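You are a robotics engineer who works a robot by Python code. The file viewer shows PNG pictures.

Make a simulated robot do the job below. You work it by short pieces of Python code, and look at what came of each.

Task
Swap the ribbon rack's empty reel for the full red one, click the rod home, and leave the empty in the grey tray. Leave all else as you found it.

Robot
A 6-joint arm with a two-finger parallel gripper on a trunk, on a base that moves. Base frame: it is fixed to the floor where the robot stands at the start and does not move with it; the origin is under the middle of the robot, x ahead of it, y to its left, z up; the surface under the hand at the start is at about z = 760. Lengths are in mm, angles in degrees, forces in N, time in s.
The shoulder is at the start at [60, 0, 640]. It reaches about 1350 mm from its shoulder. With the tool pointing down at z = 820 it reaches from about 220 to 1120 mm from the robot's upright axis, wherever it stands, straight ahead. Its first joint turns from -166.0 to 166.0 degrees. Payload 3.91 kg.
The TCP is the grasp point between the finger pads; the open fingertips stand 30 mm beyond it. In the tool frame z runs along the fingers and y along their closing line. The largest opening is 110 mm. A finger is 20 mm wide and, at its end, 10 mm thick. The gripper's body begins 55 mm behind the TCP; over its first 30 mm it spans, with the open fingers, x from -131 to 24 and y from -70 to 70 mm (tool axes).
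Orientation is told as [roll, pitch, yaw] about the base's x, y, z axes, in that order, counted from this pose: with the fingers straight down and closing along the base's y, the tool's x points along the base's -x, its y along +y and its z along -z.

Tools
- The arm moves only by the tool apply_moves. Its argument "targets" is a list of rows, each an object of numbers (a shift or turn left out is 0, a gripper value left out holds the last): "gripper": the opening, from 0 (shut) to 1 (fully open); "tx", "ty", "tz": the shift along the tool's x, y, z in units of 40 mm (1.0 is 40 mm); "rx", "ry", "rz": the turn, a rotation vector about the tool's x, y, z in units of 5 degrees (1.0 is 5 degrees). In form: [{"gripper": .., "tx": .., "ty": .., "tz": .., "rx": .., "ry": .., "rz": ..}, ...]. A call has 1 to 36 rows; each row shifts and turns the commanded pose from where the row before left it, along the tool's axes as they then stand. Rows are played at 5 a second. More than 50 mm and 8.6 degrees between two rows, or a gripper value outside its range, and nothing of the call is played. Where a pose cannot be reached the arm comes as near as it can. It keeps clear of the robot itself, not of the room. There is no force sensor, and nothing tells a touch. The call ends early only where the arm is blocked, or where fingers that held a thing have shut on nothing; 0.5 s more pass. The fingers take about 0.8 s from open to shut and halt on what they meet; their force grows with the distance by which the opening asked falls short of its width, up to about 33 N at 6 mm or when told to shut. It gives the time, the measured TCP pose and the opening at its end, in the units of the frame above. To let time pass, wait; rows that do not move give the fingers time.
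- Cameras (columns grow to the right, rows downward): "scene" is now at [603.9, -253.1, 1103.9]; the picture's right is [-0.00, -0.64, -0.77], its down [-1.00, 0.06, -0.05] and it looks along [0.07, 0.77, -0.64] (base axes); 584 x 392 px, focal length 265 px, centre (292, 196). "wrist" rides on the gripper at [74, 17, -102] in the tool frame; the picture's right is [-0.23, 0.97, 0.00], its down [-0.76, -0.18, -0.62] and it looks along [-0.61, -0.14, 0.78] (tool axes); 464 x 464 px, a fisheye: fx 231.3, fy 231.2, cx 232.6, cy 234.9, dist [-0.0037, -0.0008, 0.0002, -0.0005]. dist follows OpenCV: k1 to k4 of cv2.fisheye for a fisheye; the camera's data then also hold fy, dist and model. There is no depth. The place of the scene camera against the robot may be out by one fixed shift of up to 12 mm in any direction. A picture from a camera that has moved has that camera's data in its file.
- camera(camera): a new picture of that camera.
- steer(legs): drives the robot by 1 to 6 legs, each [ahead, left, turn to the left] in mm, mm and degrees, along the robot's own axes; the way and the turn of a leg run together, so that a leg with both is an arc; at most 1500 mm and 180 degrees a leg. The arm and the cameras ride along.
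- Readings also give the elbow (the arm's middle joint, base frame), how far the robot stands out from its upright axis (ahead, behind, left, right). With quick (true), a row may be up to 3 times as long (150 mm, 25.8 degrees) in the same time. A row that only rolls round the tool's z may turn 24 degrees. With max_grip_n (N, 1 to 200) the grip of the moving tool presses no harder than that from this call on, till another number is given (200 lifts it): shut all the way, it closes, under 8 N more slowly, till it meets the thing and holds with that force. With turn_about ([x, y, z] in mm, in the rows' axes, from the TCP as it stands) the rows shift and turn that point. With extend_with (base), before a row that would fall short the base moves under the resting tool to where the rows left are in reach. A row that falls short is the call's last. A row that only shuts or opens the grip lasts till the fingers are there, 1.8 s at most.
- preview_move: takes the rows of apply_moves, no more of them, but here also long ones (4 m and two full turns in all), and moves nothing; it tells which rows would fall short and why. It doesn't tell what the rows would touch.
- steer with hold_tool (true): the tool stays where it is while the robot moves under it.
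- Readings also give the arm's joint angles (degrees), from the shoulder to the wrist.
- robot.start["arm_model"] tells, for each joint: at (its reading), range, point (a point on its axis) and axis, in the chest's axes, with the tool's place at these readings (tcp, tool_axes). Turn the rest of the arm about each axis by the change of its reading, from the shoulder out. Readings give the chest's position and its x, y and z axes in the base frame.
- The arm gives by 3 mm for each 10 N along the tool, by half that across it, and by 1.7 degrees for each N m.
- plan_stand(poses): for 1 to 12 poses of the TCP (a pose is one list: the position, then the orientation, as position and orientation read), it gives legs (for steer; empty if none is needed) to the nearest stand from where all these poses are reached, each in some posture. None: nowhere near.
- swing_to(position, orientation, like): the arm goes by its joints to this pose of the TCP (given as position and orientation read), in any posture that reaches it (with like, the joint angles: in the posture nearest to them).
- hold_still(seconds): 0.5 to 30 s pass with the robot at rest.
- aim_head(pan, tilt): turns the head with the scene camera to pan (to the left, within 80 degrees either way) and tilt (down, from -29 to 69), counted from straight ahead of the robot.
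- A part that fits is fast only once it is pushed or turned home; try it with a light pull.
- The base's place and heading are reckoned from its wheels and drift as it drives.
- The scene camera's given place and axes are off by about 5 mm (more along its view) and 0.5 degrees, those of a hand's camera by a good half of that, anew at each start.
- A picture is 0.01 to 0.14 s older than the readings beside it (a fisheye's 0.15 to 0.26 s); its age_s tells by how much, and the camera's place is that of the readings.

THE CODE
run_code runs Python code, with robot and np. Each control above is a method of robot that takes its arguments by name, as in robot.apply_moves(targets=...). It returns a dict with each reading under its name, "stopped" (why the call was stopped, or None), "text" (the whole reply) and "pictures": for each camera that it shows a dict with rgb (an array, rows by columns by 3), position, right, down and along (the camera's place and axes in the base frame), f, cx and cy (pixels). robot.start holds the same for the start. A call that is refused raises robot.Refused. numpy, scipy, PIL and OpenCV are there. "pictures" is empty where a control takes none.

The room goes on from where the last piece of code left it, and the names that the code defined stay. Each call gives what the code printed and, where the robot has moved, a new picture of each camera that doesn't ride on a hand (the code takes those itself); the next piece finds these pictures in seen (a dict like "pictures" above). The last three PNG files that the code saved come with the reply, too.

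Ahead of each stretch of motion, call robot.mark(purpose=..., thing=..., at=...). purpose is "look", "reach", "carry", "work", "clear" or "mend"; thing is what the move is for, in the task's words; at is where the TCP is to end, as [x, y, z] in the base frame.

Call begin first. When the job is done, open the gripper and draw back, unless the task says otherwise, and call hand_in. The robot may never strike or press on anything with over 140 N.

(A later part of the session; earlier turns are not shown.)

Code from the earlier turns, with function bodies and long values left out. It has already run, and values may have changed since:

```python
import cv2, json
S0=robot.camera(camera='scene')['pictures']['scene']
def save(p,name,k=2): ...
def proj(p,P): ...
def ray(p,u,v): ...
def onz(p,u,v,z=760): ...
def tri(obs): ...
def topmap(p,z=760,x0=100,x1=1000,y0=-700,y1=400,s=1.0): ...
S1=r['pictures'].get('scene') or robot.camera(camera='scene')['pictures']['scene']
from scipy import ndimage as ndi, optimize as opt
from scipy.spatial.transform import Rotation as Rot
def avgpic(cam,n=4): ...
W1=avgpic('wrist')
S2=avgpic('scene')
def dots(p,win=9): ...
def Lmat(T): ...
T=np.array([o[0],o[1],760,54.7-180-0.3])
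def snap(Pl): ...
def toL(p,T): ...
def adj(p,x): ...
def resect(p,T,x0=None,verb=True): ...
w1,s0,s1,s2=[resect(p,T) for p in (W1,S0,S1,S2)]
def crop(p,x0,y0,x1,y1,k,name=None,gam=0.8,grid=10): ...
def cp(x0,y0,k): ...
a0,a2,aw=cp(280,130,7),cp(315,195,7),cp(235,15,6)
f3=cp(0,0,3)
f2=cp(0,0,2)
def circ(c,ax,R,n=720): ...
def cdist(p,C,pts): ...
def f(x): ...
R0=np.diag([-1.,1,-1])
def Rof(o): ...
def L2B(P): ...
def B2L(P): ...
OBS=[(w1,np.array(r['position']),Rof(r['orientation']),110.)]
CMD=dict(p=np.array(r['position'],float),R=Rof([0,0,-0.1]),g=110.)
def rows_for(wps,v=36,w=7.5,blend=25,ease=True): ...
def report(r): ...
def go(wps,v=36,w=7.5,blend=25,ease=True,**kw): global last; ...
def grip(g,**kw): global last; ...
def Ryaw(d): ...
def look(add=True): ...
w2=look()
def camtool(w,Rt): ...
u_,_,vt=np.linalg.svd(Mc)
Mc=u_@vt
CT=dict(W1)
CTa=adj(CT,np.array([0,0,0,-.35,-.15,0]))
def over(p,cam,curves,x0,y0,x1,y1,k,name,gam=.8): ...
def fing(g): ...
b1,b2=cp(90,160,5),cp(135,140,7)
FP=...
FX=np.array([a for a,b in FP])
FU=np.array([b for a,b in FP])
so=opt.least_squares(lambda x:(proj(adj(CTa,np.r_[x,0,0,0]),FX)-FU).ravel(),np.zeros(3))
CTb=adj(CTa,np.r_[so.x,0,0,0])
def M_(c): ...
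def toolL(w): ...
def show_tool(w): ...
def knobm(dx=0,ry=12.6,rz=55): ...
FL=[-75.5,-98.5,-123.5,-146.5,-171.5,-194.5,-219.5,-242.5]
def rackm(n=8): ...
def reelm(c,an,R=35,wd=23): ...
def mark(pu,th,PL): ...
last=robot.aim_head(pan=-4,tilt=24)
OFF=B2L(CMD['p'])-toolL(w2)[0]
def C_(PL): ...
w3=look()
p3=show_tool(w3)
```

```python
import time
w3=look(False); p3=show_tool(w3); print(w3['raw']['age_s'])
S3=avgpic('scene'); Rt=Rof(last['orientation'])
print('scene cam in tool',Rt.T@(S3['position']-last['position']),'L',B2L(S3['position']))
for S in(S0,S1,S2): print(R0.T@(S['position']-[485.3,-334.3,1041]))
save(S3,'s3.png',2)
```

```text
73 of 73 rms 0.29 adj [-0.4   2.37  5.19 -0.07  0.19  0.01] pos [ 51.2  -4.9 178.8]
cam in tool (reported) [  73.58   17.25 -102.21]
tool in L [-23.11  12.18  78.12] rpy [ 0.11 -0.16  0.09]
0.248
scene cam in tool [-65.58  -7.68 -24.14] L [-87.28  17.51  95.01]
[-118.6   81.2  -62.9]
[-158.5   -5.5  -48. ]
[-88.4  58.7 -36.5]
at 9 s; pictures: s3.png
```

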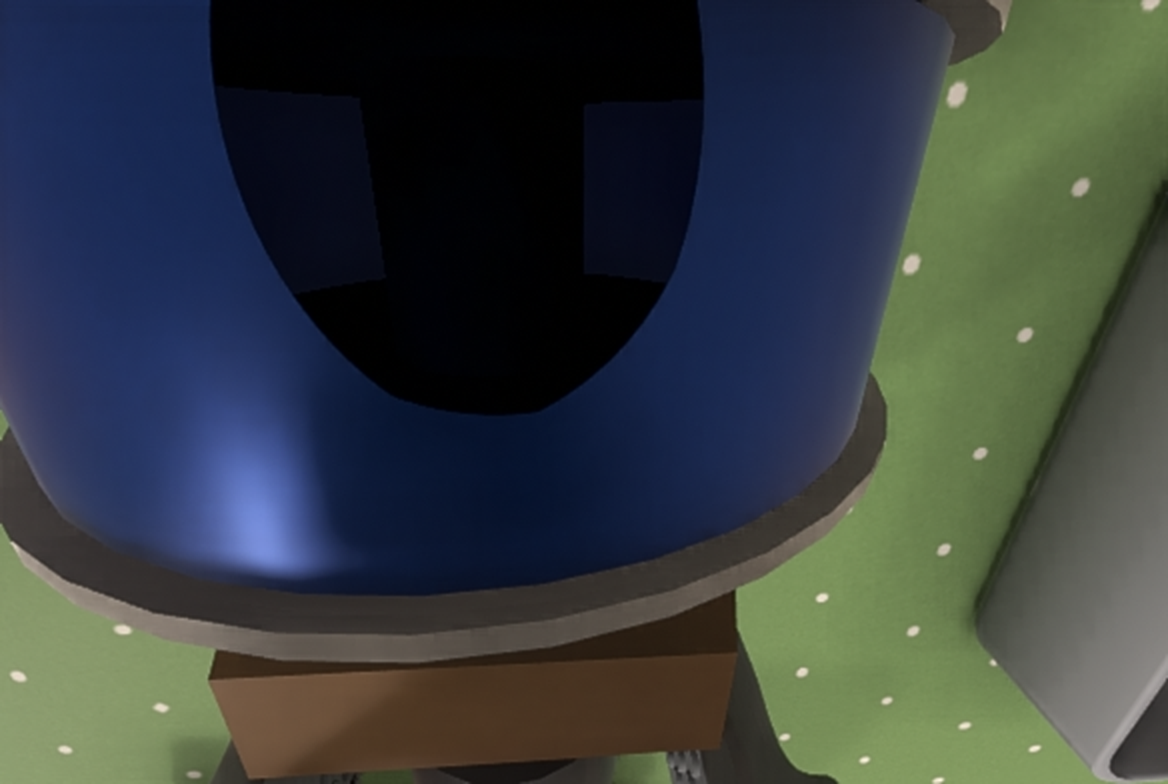

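```python
def settle():
    global last
    last=robot.hold_still(seconds=0.5); report(last)
settle(); OBS.pop(); w3=look(); p3=show_tool(w3)
S3=avgpic('scene'); save(S3,'s3.png',2)
over(w3,w3,knobm(1.5,12),160,150,320,290,7,'w3.png')
```

```text
t 9.8 stopped None L [-21.62   9.79  71.31] err L [-1.26 -2.52 -0.01] ori [0.0, 0.2, 54.4] gap 42.2
71 of 71 rms 0.29 adj [ 0.14  1.4   0.21 -0.08  0.19  0.02] pos [ 51.74  -5.87 174.02]
cam in tool (reported) [  73.58   17.07 -102.24]
tool in L [-22.61  11.23  73.36] rpy [ 0.13 -0.15  0.11]
at 10 s; pictures: scene, s3.png, w3.png
```

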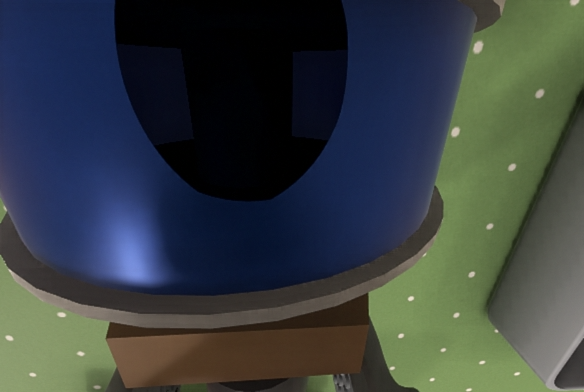

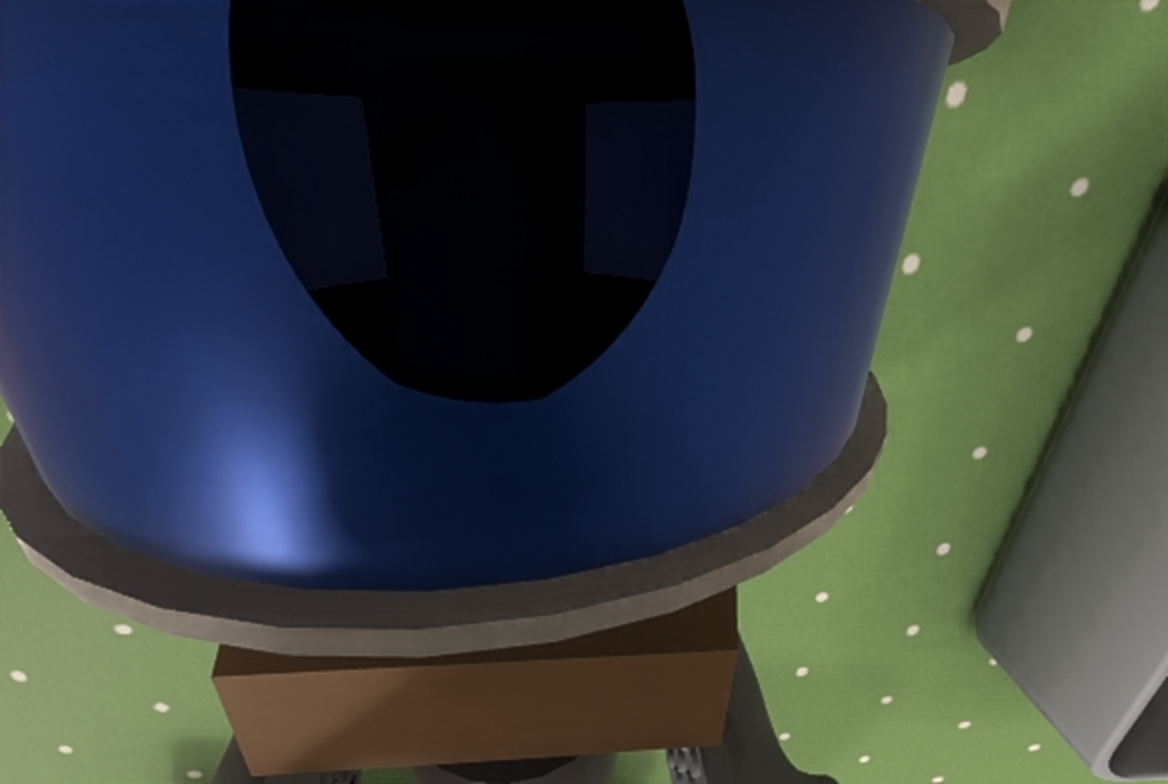

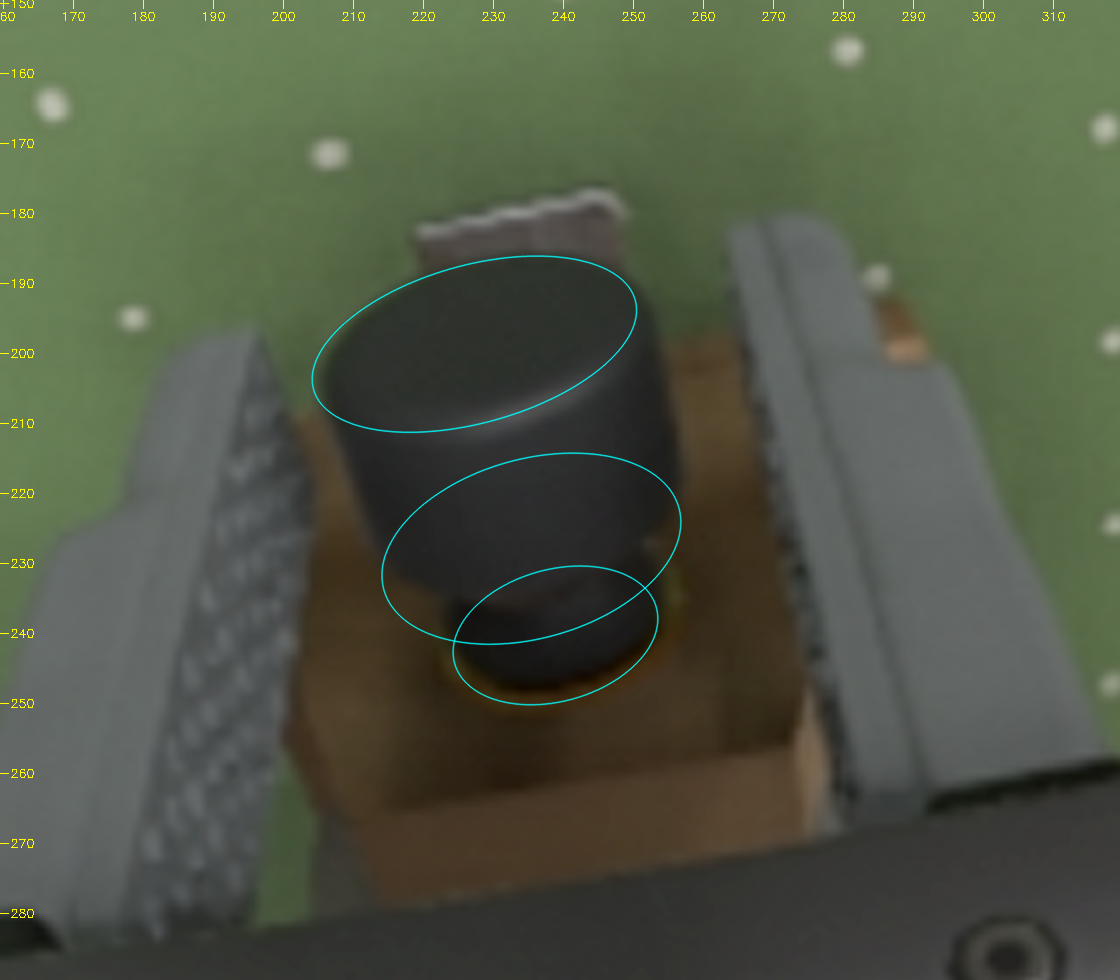

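```python
o2=cp(155,0,5)
print('holder top corner',tri([(w2,*o2(47,215)),(w1,*aw(333,682)),(s2,*a2(693,133)),(w3,*f2(275,69))]))
print('holder top corner2',tri([(w2,*o2(884,156)),(w1,*aw(625,260)),(s2,*a2(97,598)),(w3,*f2(736,42))]))
mark('reach',"the rod's knob",[-22,12,73])
grip(0); w4=look(False); show_tool(w4); S4=avgpic('scene')
over(w4,w4,knobm(1.5,11.7),160,150,320,290,7,'w4.png')
```

```text
holder top corner (array([99.  , 40.82, 32.31]), [1.2, 0.8, 0.7, 1.4])
holder top corner2 (array([ 84.74, -98.38,  34.43]), [0.6, 0.2, 0.9, 1.3])
t 11.0 stopped None L [-21.91  10.2   71.21] err L [-1.55 -2.11 -0.11] ori [0.2, 0.2, 54.4] gap 28.3
73 of 73 rms 0.3 adj [ 0.59  0.94  0.75 -0.13  0.04  0.03] pos [ 51.37  -5.19 174.06]
cam in tool (reported) [  73.05   16.69 -101.79]
tool in L [-22.93  11.63  73.33] rpy [-0.03 -0.17  0.09]
at 11 s; pictures: scene, w4.png
```

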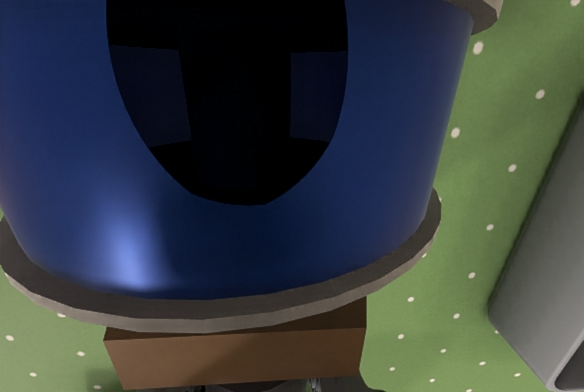

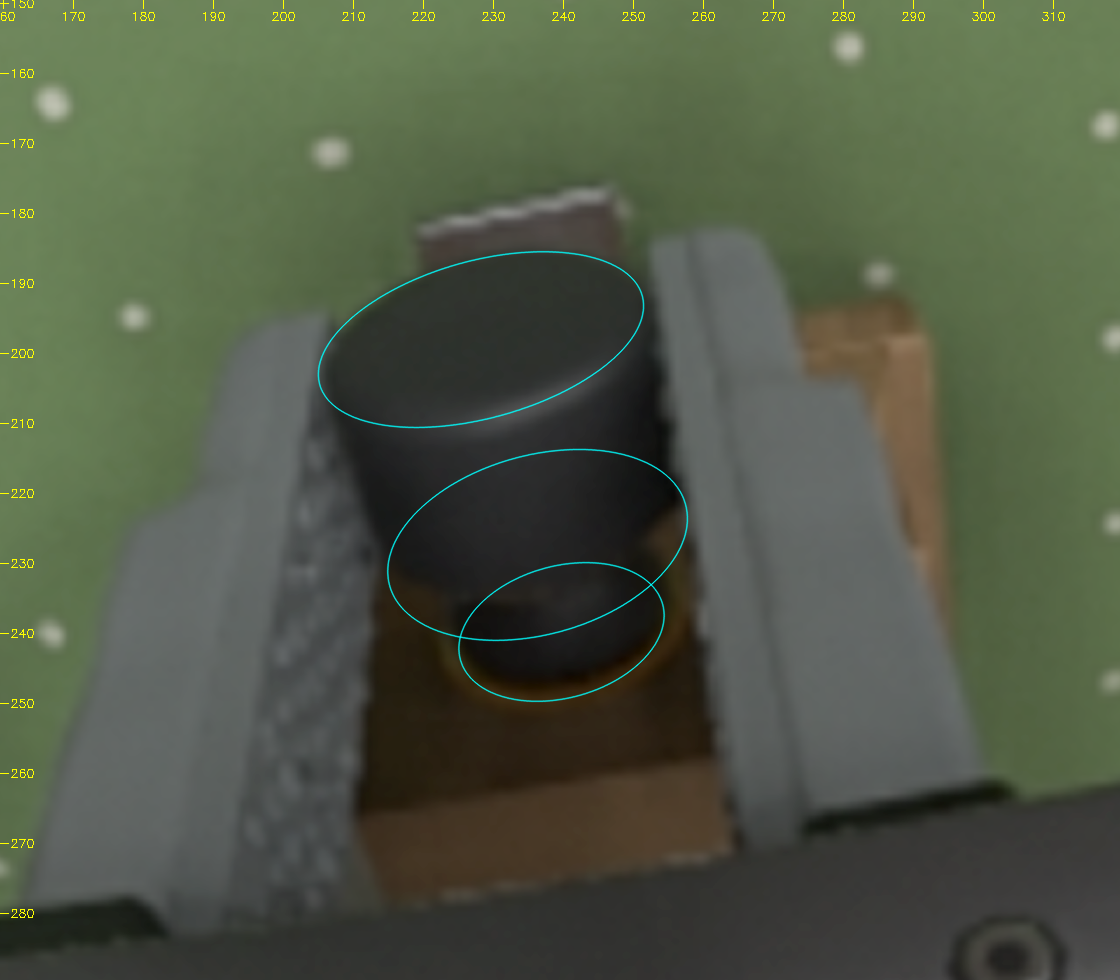

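```python
HOME_CMD=CMD['p'].copy()
def steps(dirL,ds,**kw):
    global last
    d=Lmat(T)[0]@np.array(dirL,float); rows=[]
    for s_ in ds:
        t=CMD['R'].T@d*s_/40; rows.append(dict(tx=float(t[0]),ty=float(t[1]),tz=float(t[2])))
    last=robot.apply_moves(targets=rows,**kw); CMD['p']=CMD['p']+d*sum(ds); report(last)
mark('work','the rod',[82,11.7,73])
steps([1,0,0],[2,3,4,5,7,10,13,14,14,12,9,6,3.5,2])
settle(); w5=look(); show_tool(w5); S5=avgpic('scene')
over(w5,w5,knobm(106,11.7)+reelm([133,2.5,54],84),140,60,320,290,6,'w5.png')
```

```text
t 14.2 stopped None L [82.12 10.4  71.41] err L [-2.02 -1.92  0.09] ori [0.2, 0.2, 54.6] gap 28.3
t 14.7 stopped None L [82.12 10.4  71.41] err L [-2.02 -1.92  0.09] ori [0.2, 0.2, 54.6] gap 28.3
70 of 70 rms 0.4 adj [ 2.68  2.07  1.17 -0.13  0.09  0.21] pos [157.54  -3.59 173.68]
cam in tool (reported) [  73.04   16.66 -100.79]
tool in L [83.21 12.7  72.88] rpy [-0.16 -0.2   0.35]
at 15 s; pictures: scene, w5.png
```

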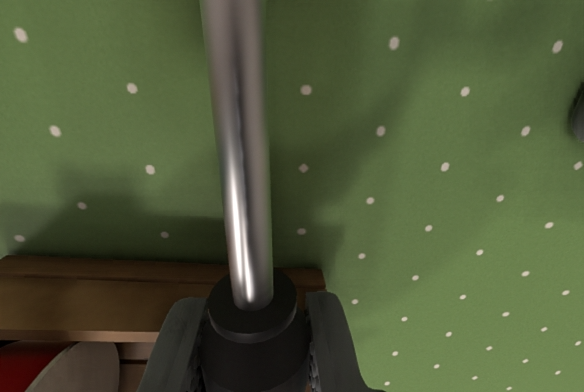

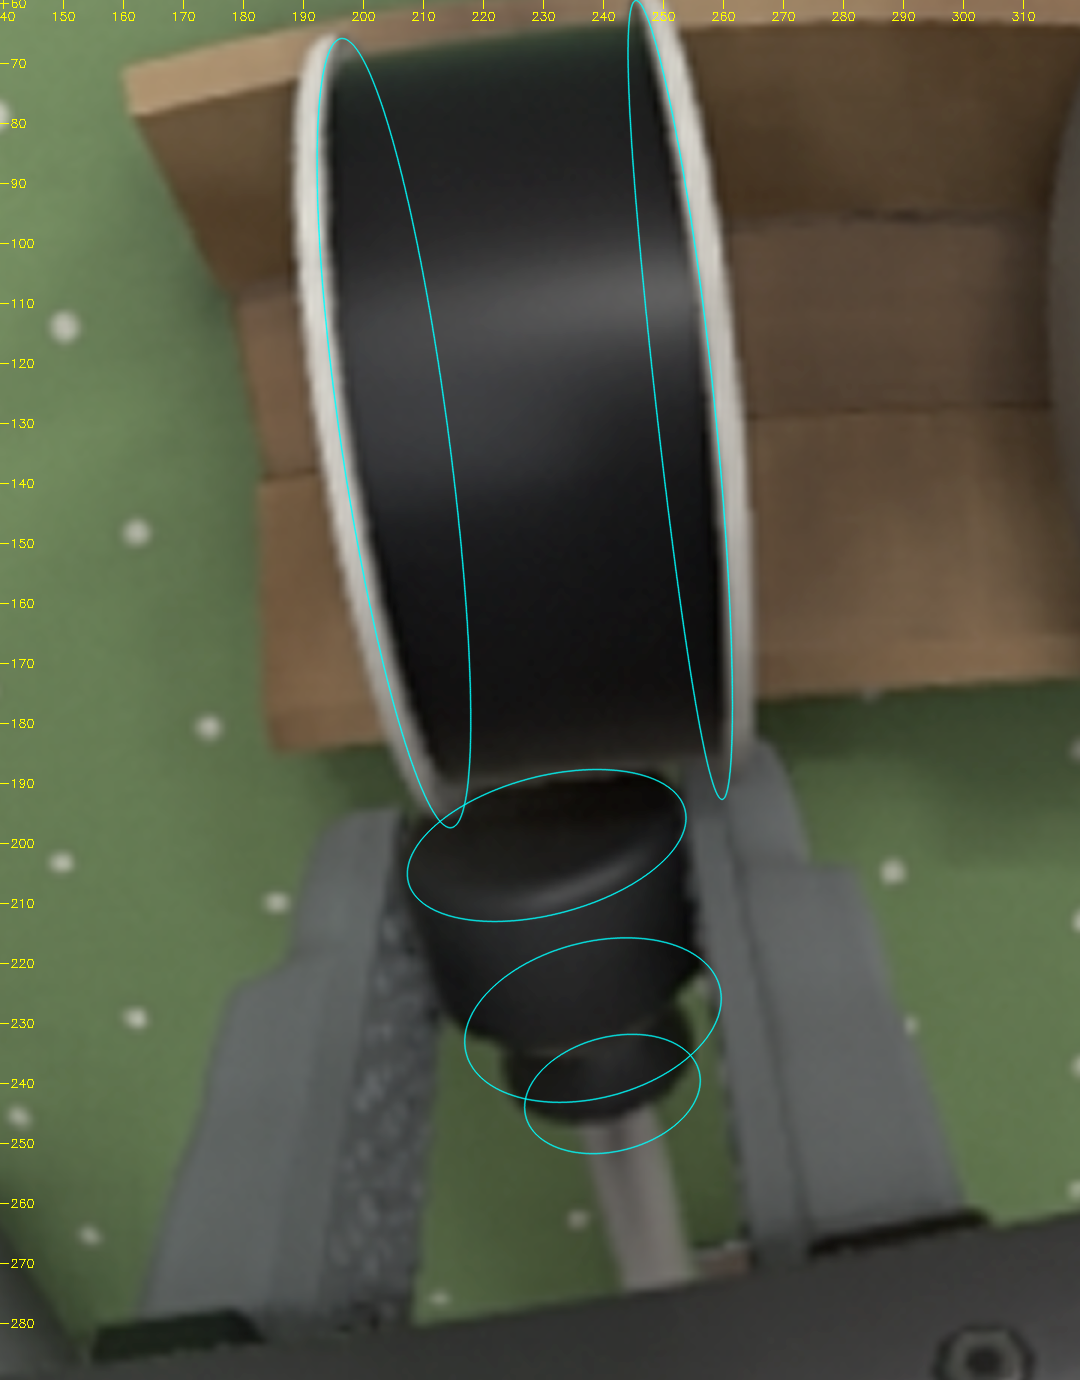

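```python
PULL_CMD=CMD['p'].copy()
mark('clear',"the rod's knob",[80,12,130])
grip(40); w6=look(False); show_tool(w6); S6=avgpic('scene')
over(w6,w6,knobm(107.6,12.7)+reelm([133,2.5,54],84,35,24.5),140,60,320,290,5,'w6.png')
OFF=B2L(CMD['p'])-toolL(w6)[0]; print(OFF)
wps=[(C_([78,12,140]),Ryaw(0),40),(C_([-60,12,165]),Ryaw(-70),38),(C_([-183,12,145]),Ryaw(-90),36)]
rows,_=rows_for(wps); print(len(rows),robot.preview_move(targets=rows)['text'])
# size of the hand as the wrist camera sees it
for nm,q,x in [('rail +y',(1232,877),24),('rail -y',(215,1005),24),('teal +y',(1322,1120),28),('teal -y',(168,1185),28),('teal top',(950,1300),28),('neck',(1048,1360),0),('neck',(358,1370),0)]:
    d=ray(CTb,*f3(*q)); print(nm,CTb['position']+d*(x-CTb['position'][0])/d[0])
```

```text
t 15.2 stopped None L [83.12 12.09 71.41] err L [-1.02 -0.22  0.09] ori [-0.2, 0.2, 54.5] gap 40.4
73 of 73 rms 0.39 adj [ 2.56  1.08  1.04 -0.36  0.05  0.16] pos [157.66  -3.55 174.36]
cam in tool (reported) [  72.31   16.49 -101.71]
tool in L [83.23 13.2  73.7 ] rpy [ 0.16 -0.15  0.43]
[ 0.91 -0.89 -2.38]
17 every row is in reach
rail +y [ 24.    53.5  -73.49]
rail -y [ 24.   -51.71 -74.17]
teal +y [ 28.    48.99 -97.37]
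teal -y [ 28.   -44.32 -97.28]
teal top [  28.     21.21 -100.44]
neck [   0.     32.21 -109.3 ]
neck [   0.    -39.34 -111.95]
at 15 s; pictures: scene, w6.png
```

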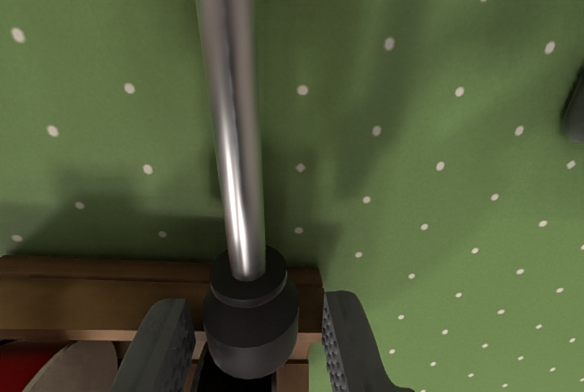

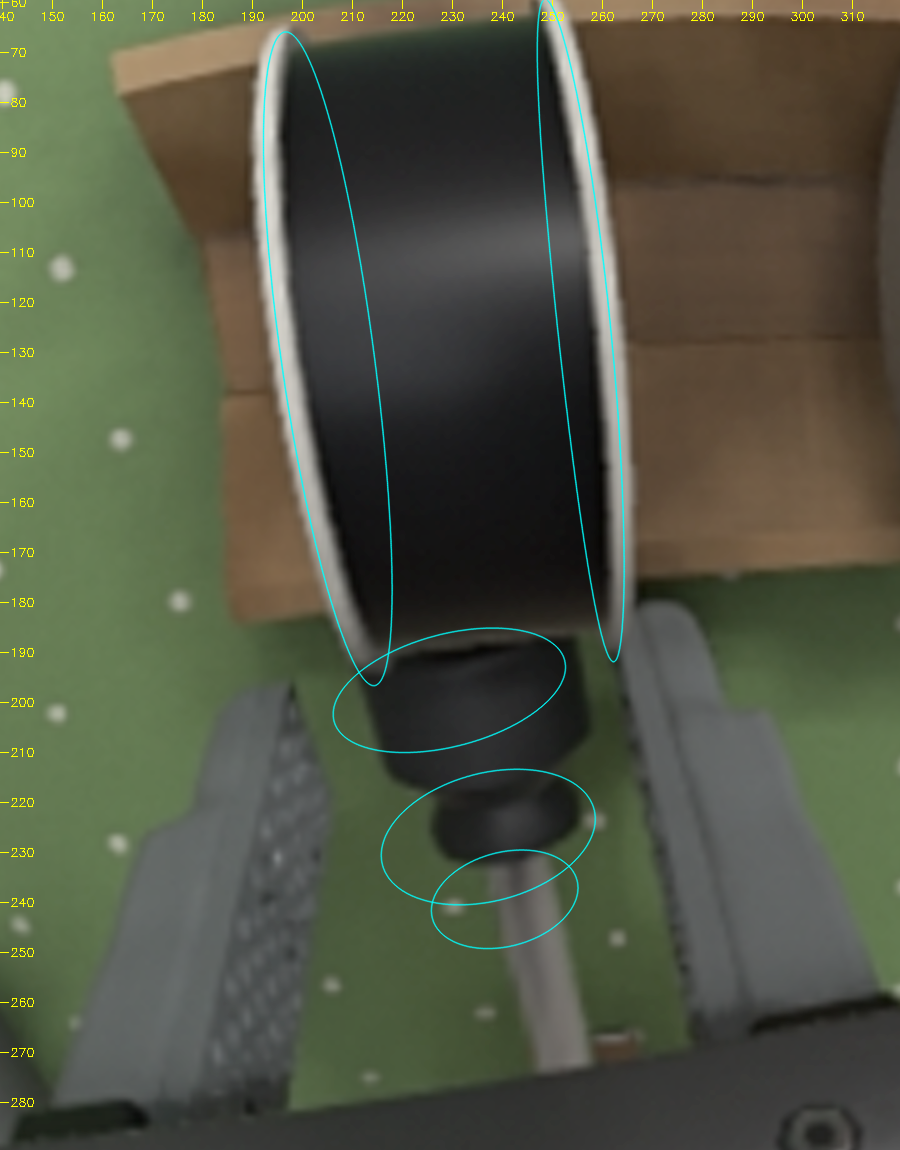

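```python
settle(); w7=look(False); show_tool(w7); S7=avgpic('scene')
def sres(S,win=14):
    S['dots']=dots(S,win); Rt=Lmat(T)[0].T@Rof(last['orientation']); return resect(S,T,x0=np.r_[Rt@np.array([-3,-1,-10.]),0,0,0])
s5=sres(S5); s7=sres(S7)
save(np.hstack([crop(S,170,200,350,392,3) for S in(S5,S6,S7)]),'k.png',1)
over(w7,w7,knobm(107.6,12.7)+reelm([133,2.5,54],84,35,24.5),180,170,300,290,8,'w7.png',.6)
```

```text
t 15.7 stopped None L [83.12 12.09 71.31] err L [-1.02 -0.22 -0.01] ori [-0.2, 0.2, 54.5] gap 40.4
72 of 72 rms 0.39 adj [ 2.43  1.02  1.16 -0.27  0.05  0.11] pos [157.59  -3.69 174.47]
cam in tool (reported) [  72.37   16.57 -101.81]
tool in L [83.19 13.34 73.84] rpy [ 0.27 -0.16  0.35]
39 of 39 rms 0.46 adj [-7.89  0.22  7.5  -0.06 -0.85  0.32] pos [  9.77  18.71 101.91]
39 of 39 rms 0.45 adj [-7.89  0.18  7.5  -0.06 -0.85  0.31] pos [  9.65  19.19 102.81]
at 16 s; pictures: scene, k.png, w7.png
```

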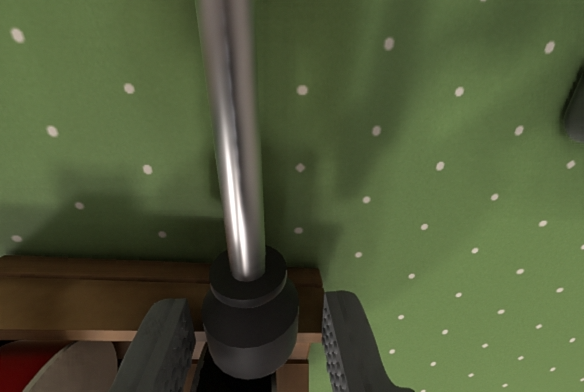

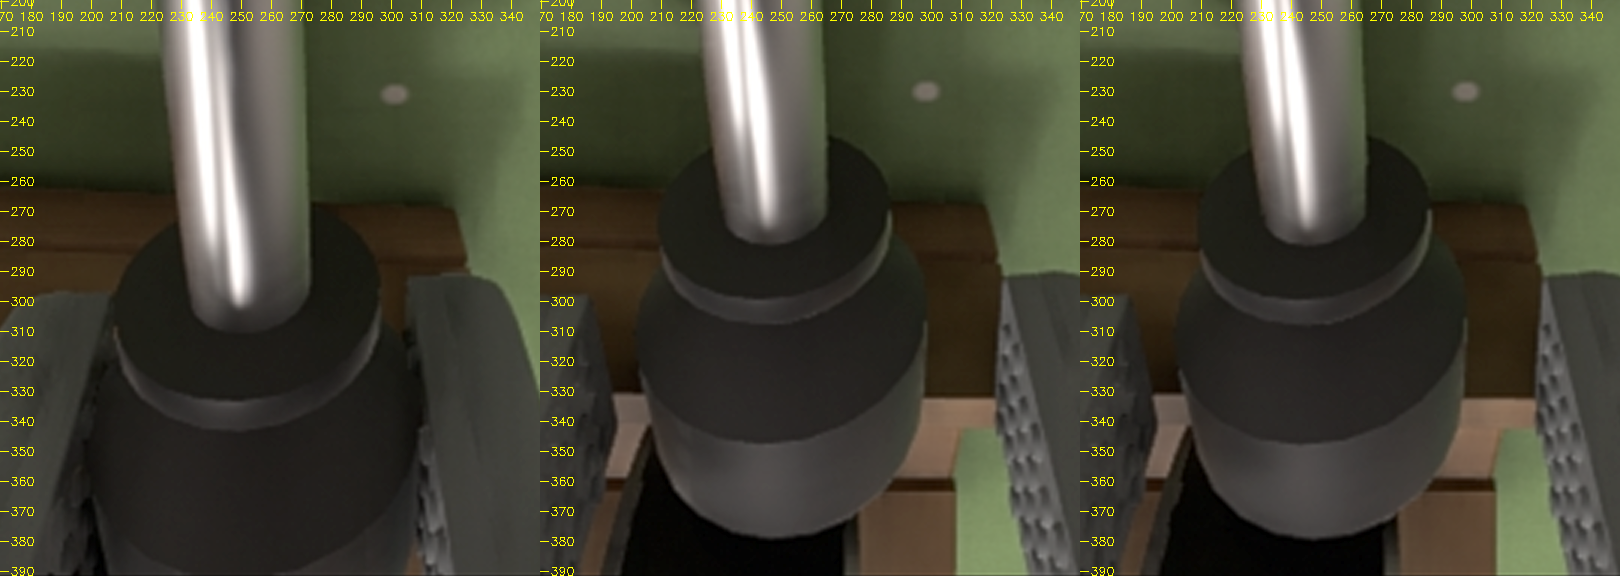

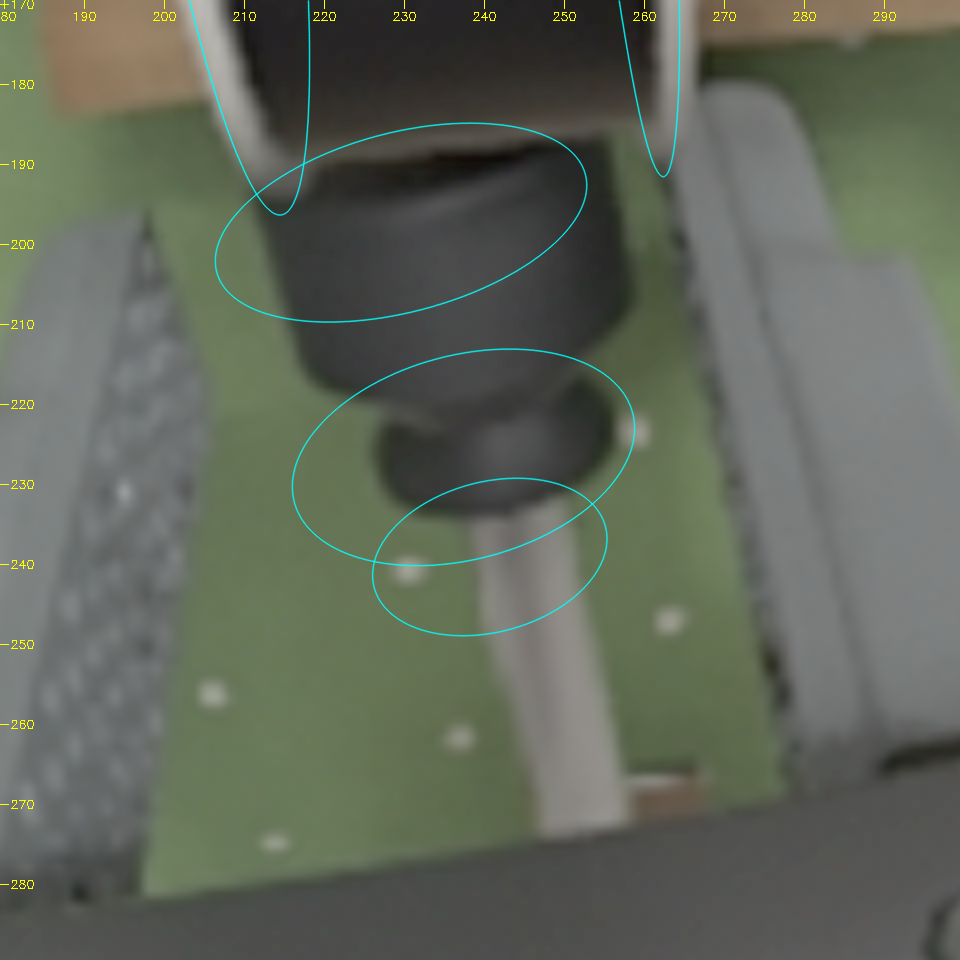

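```python
OFF=np.array([1.5,0,-1.8])
mark('reach','the empty reel',[-183,12,97])
go([(C_([80,12.5,140]),Ryaw(0),40),(C_([-60,12,160]),Ryaw(-55),38),(C_([-183,12,140]),Ryaw(-90),36)],blend=35)
settle(); w8=look(); show_tool(w8); S8=avgpic('scene')
save(w8,'w8.png',2); over(w8,w8,[],140,110,340,290,7,'w8c.png',.7); save(S8,'s8.png',2)
```

```text
16 rows t 19.5 stopped None L [-184.32    8.92  138.71] err L [-2.82 -3.08  0.51] ori [0.0, -0.1, -35.7] gap 37.6
t 20.0 stopped None L [-183.78    8.69  138.41] err L [-2.28 -3.31  0.21] ori [0.0, -0.1, -35.7] gap 37.6
100 of 100 rms 0.24 adj [-4.7  -0.42  1.96 -0.23  0.03 -0.01] pos [-204.55  -64.11  240.37]
cam in tool (reported) [  72.23   15.94 -100.13]
tool in L [-187.18    9.89  139.51] rpy [  0.24  -0.33 -89.95]
at 20 s; pictures: scene, w8.png, w8c.png, s8.png
```

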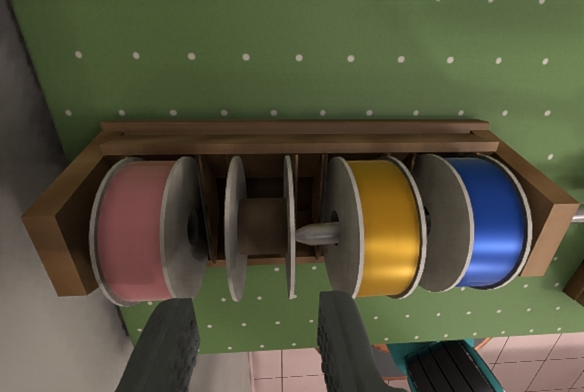

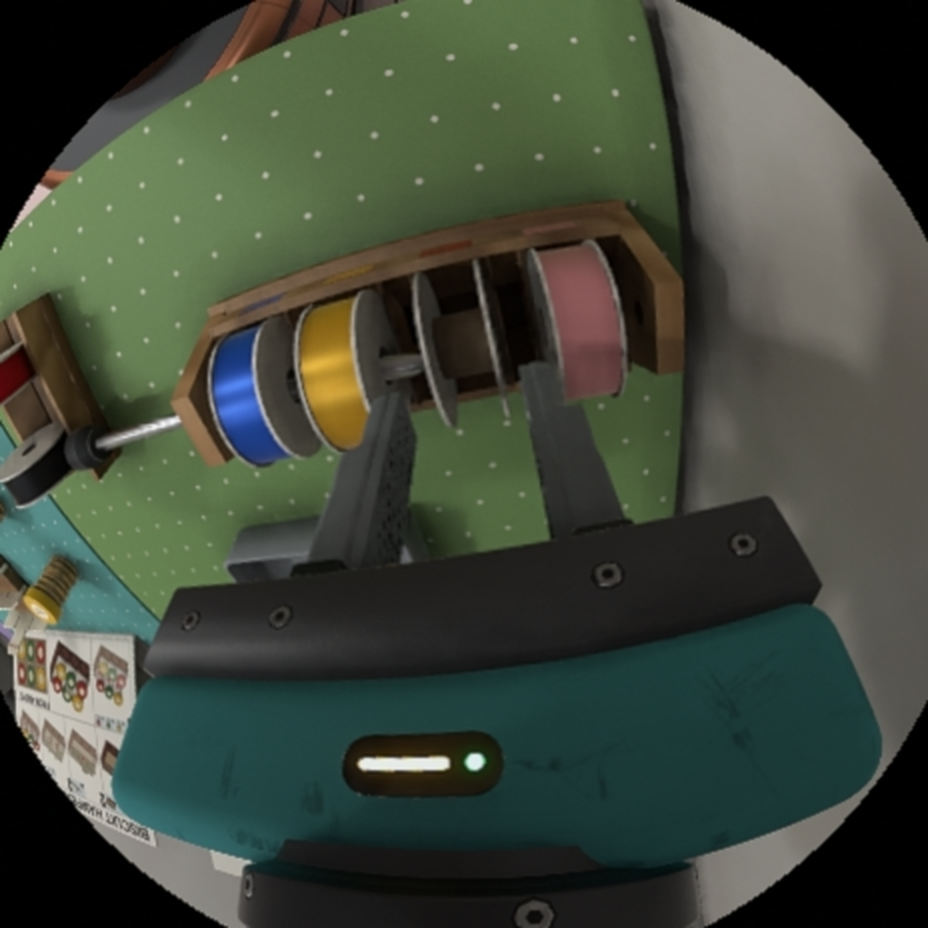

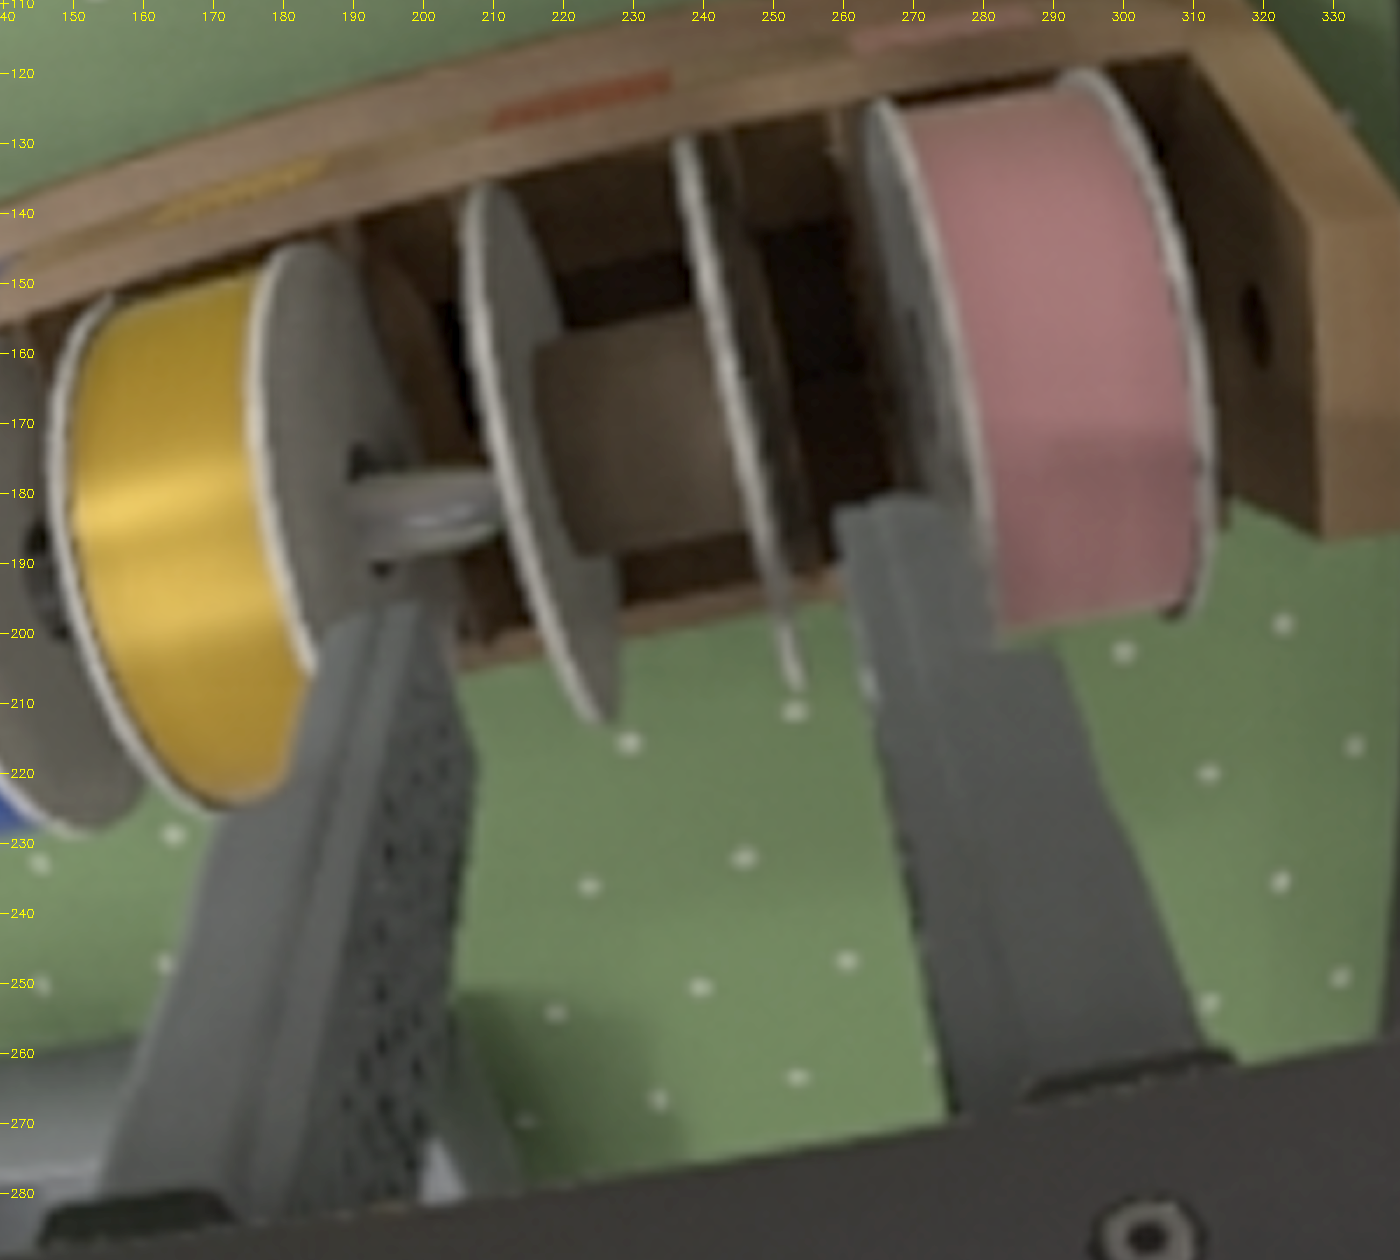

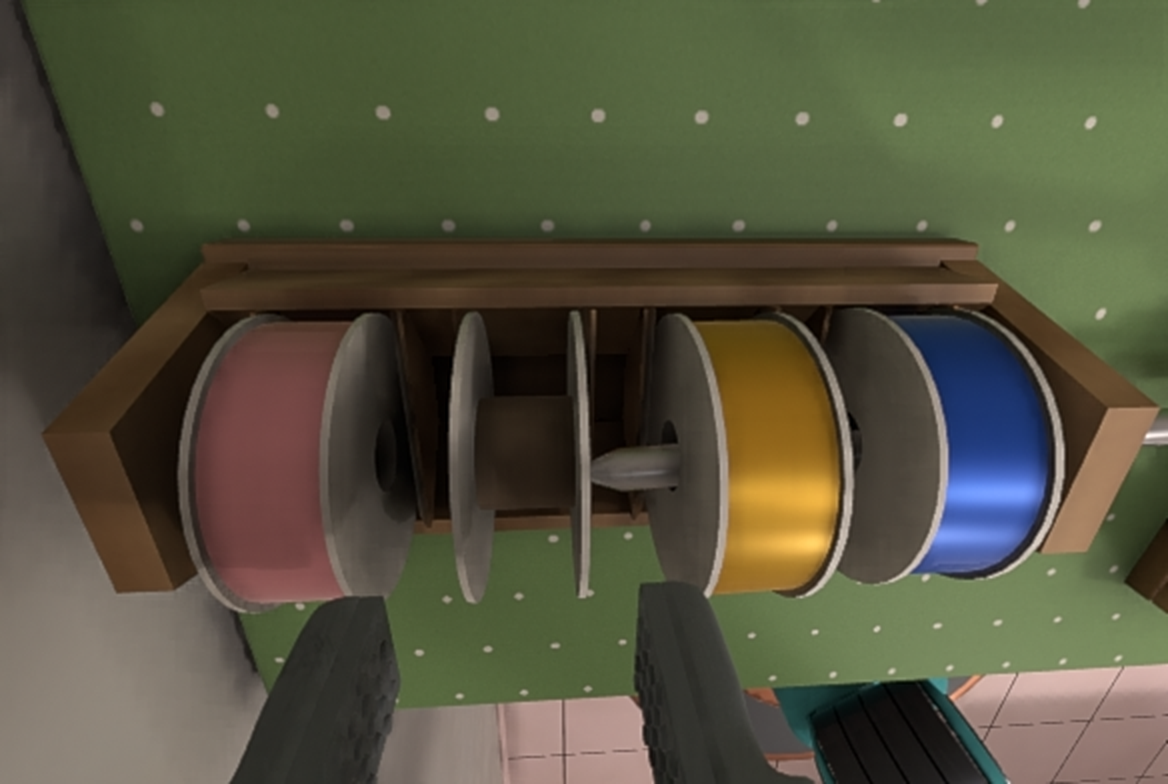

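```python
# scene camera in the tool frame, from the last pair of registered pictures
pt,Rt=toolL(w7); SC_p=Rt.T@(s7['position']-pt); SC_M=Rt.T@M_(s7)
def sres2(S,w,win=9):
    pt,Rt=toolL(w); q=toL(S,T); x0=np.r_[pt+Rt@SC_p-q['position'],np.degrees(Rot.from_matrix(Rt@SC_M@M_(q).T).as_rotvec())]
    S['dots']=dots(S,win); s=resect(S,T,x0=x0); print('  scene cam in tool',Rt.T@(s['position']-pt),'was',SC_p); return s
S8=avgpic('scene',8); s8=sres2(S8,w8)
over(s8,s8,[],185,140,375,310,7,'s8c.png',.55)
over(s8,s8,[],270,205,350,265,16,'s8d.png',.55)
```

```text
33 of 33 rms 0.37 adj [-4.46  5.83  8.72 -0.52 -0.02  0.55] pos [-180.68   80.57  169.73]
  scene cam in tool [-70.5   -6.69 -30.6 ] was [-73.42  -6.44 -29.14]
at 20 s; pictures: s8c.png, s8d.png
```

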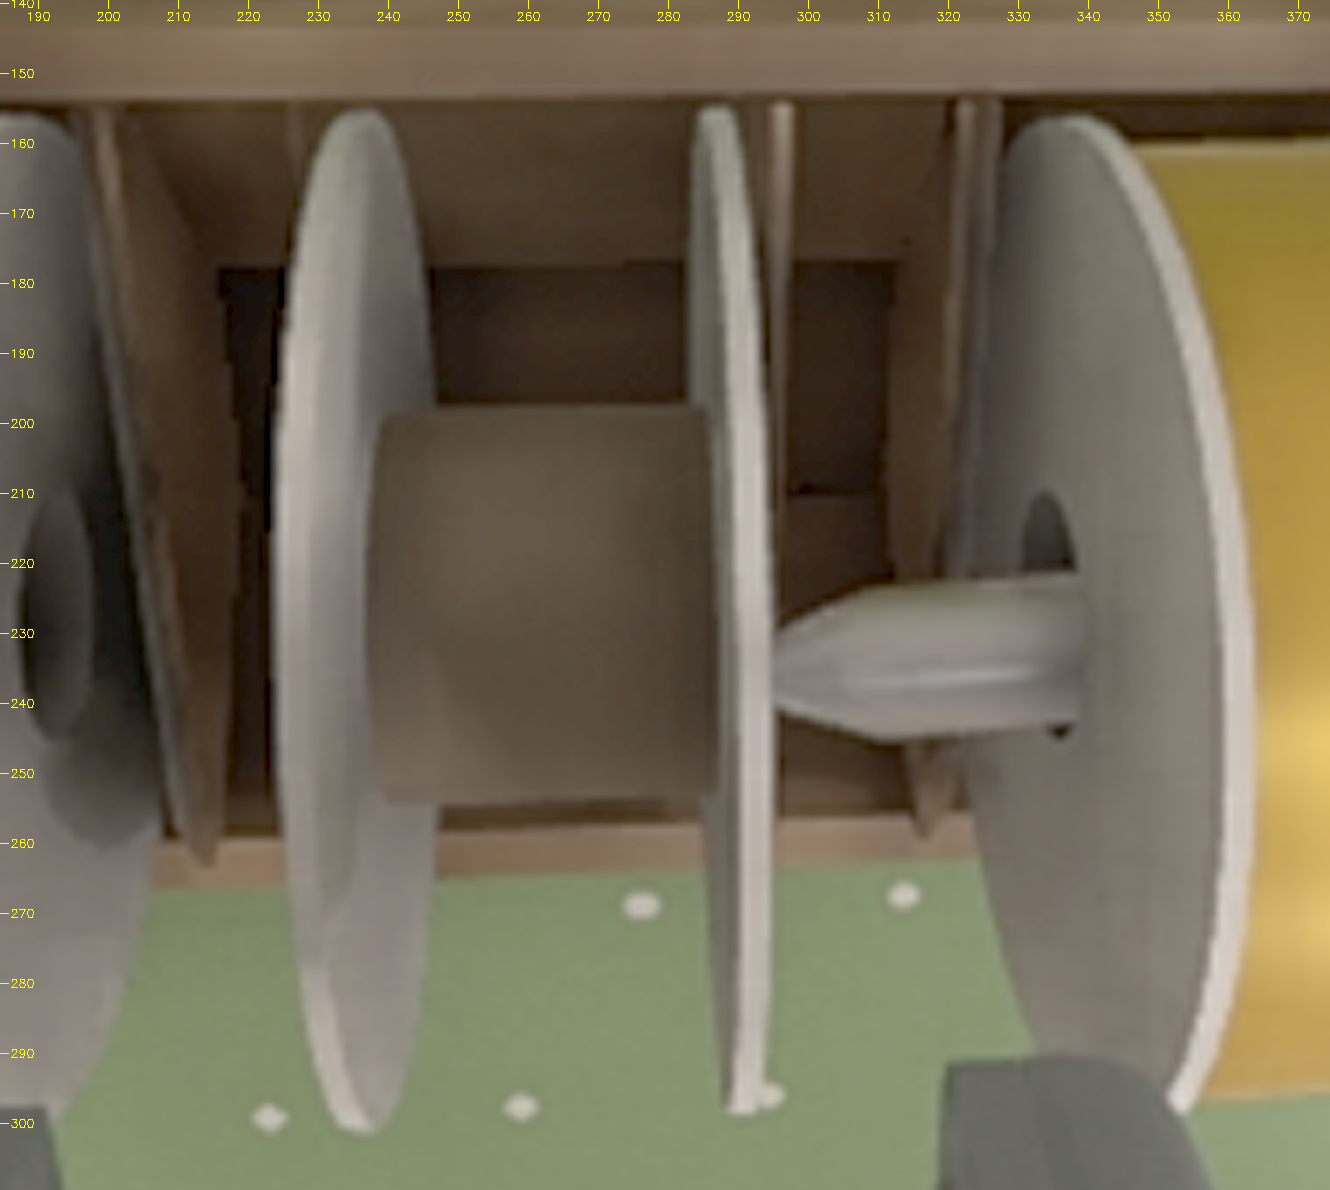

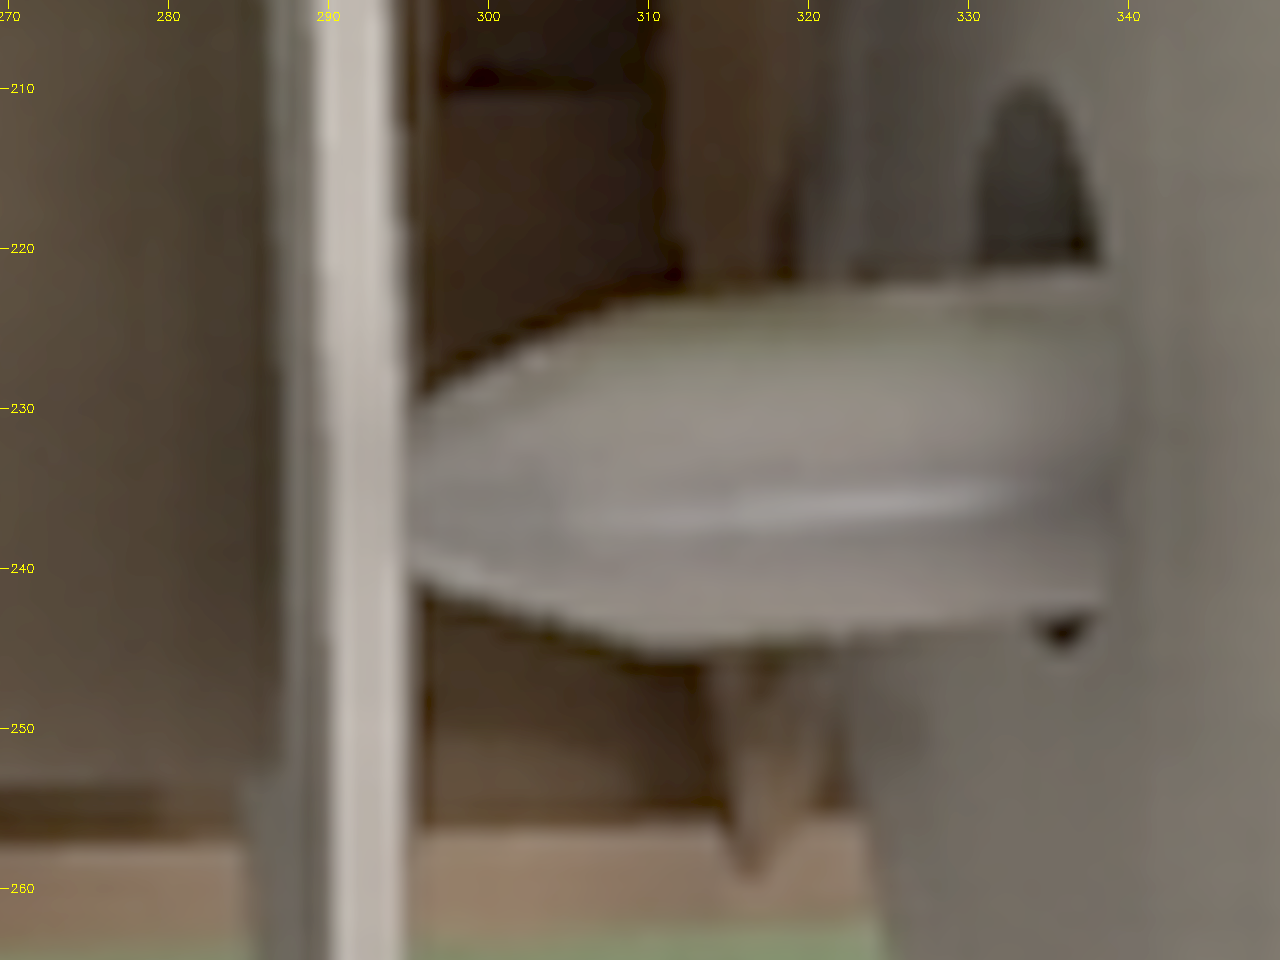

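```python
e8,g8,d8=cp(185,140,7),cp(140,110,7),cp(270,205,16)
def ony(p,u,v,y):
    r=ray(p,u,v); return p['position']+r*(y-p['position'][1])/r[1]
print('far plate top',[tri([(s8,*f2(*a)),(w8,*f2(*b))]) for a,b in[((112,432),(660,373)),((45,434),(684,370)),((175,591),(657,283)),((116,591),(685,278))]])
print('near plate top',[onz(s8,*f2(*a),75) for a in[(1108,407),(1158,407),(1042,551),(1088,551)]])
def fitfl(obs,x0,R=35):
    def g(x):
        C=circ(x[:3],[1,np.radians(x[3]),np.radians(x[4])],R); r=[]
        for p,pts in obs:
            vis=((C-x[:3])@(p['position']-x[:3]))>0; i=np.argmin(((C-x[:3])@(p['position']-x[:3]))); Cv=np.roll(C[:-1],-i,0)[np.roll(vis[:-1],-i)]
            r+=cdist(p,Cv,[np.array(q) for q in pts])
        return r+[x[3]*.2,x[4]*.2]
    so=opt.least_squares(g,list(x0)+[.1,.1],diff_step=1e-3); return so.x,round(float(np.std(so.fun)),2)
print('empty near',fitfl([(s8,[e8(*q) for q in[(716,107),(735,200),(748,400),(756,650),(755,900),(745,1108)]]),(w8,[g8(*q) for q in[(483,185),(470,240),(485,370),(520,540),(570,680),(598,722)]])],[-171,12,54]))
print('empty far',fitfl([(s8,[e8(*q) for q in[(362,112),(322,170),(297,320),(288,560),(298,850),(330,1070),(358,1130)]]),(w8,[g8(*q) for q in[(683,140),(700,250),(735,420),(770,570),(795,685)]])],[-195,12,54]))
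print('yellow far',fitfl([(s8,[e8(*q) for q in[(1085,120),(1150,190),(1210,380),(1240,700),(1220,980),(1182,1100)]]),(w8,[g8(*q) for q in[(295,245),(262,285),(256,400),(278,560),(310,665)]])],[-147,12,56]))
print('pink near',fitfl([(s8,[f2(*q) for q in[(368,314),(340,355),(325,450),(328,540),(345,594)]]),(w8,[g8(*q) for q in[(882,102),(920,200),(960,370),(985,520)]])],[-219,12,54]))
print('rod',[ony(s8,*d8(*q),12) for q in[(412,490),(620,475),(1100,438)]])
print('rod tri',tri([(s8,*d8(620,475)),(w8,*g8(470,503))]))
print('dividers at y=47',[ony(s8,*e8(*q),48) for q in[(102,110),(295,110),(782,105),(965,100)]])
k7=cp(170,200,3); c7=cp(180,170,8)
print('collar held',ony(s5,*k7(250,288),13),'sagged',tri([(s7,*k7(1315-1080,207)),(w7,*c7(500,452))]))
```

```text
far plate top [(array([-265.27,   30.84,   74.27]), [0.9, 0.9]), (array([-276.55,   31.  ,   74.82]), [0.7, 0.7]), (array([-265.07,   -8.94,   74.93]), [0.9, 0.9]), (array([-277.92,   -9.23,   73.84]), [0.6, 0.6])]
near plate top [array([-60.4 ,  31.68,  75.  ]), array([-48.6 ,  31.41,  75.  ]), array([-60.15,  -7.76,  75.  ]), array([-47.74,  -8.38,  75.  ])]
empty near (array([-173.98,   11.54,   52.8 ,   -0.13,    0.07]), 0.25)
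empty far (array([-198.82,   11.79,   53.34,    0.11,   -0.27]), 0.17)
yellow far (array([-149.83,   11.91,   58.24,   -1.  ,   -1.  ]), 0.18)
pink near (array([-222.08,   11.6 ,   53.54,   -0.9 ,   -0.19]), 0.25)
rod [array([-170.98,   12.  ,   63.68]), array([-164.74,   12.  ,   63.2 ]), array([-149.98,   12.  ,   61.93])]
rod tri (array([-164.64,   11.68,   62.72]), [0.0, 0.0])
dividers at y=47 [array([-213.41,   48.  ,   52.62]), array([-201.3 ,   48.  ,   53.01]), array([-170.21,   48.  ,   52.81]), array([-158.09,   48.  ,   51.98])]
collar held [58.22 13.   54.08] sagged (array([61.01, 11.33, 41.72]), [0.1, 0.1])
at 20 s; pictures: none, as the robot has not moved
```

```python
OFF=B2L(CMD['p'])-toolL(w8)[0]; print(OFF)
mark('reach','the empty reel',[-187,11.7,101.5])
go([(C_([-187,11.7,101.5]),Ryaw(-90),36)],v=22)
settle(); w9=look(); p9=show_tool(w9)
if np.abs(p9-[-187,11.7,101.5]).max()<1.8:
    grip(0,max_grip_n=15); w10=look(False); show_tool(w10); S10=avgpic('scene'); crop(w10,120,110,360,300,5,'w10.png'); save(S10,'s10.png',2)
```

```text
[ 5.68  2.11 -1.31]
4 rows t 21.2 stopped None L [-184.61   11.91   99.41] err L [-3.3  -1.9  -0.78] ori [0.0, -0.1, -35.7] gap 37.6
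t 21.7 stopped None L [-184.69   11.85   99.31] err L [-3.38 -1.96 -0.88] ori [0.1, -0.1, -35.7] gap 37.6
76 of 77 rms 0.26 adj [-2.83  0.17  0.78 -0.32  0.03  0.09] pos [-204.31  -62.97  202.79]
cam in tool (reported) [  74.84   16.83 -102.8 ]
tool in L [-186.95   10.97  101.88] rpy [  0.23  -0.37 -89.95]
t 22.7 stopped None L [-184.65   12.13   99.31] err L [-3.33 -1.68 -0.88] ori [-0.1, 0.0, -35.6] gap 25.8
76 of 78 rms 0.22 adj [-3.93 -0.1   1.27 -0.18  0.03  0.09] pos [-204.12  -62.81  202.99]
cam in tool (reported) [  74.83   15.36 -102.43]
tool in L [-186.73   11.04  102.01] rpy [  0.26  -0.42 -89.94]
at 23 s; pictures: scene, w10.png, s10.png
```

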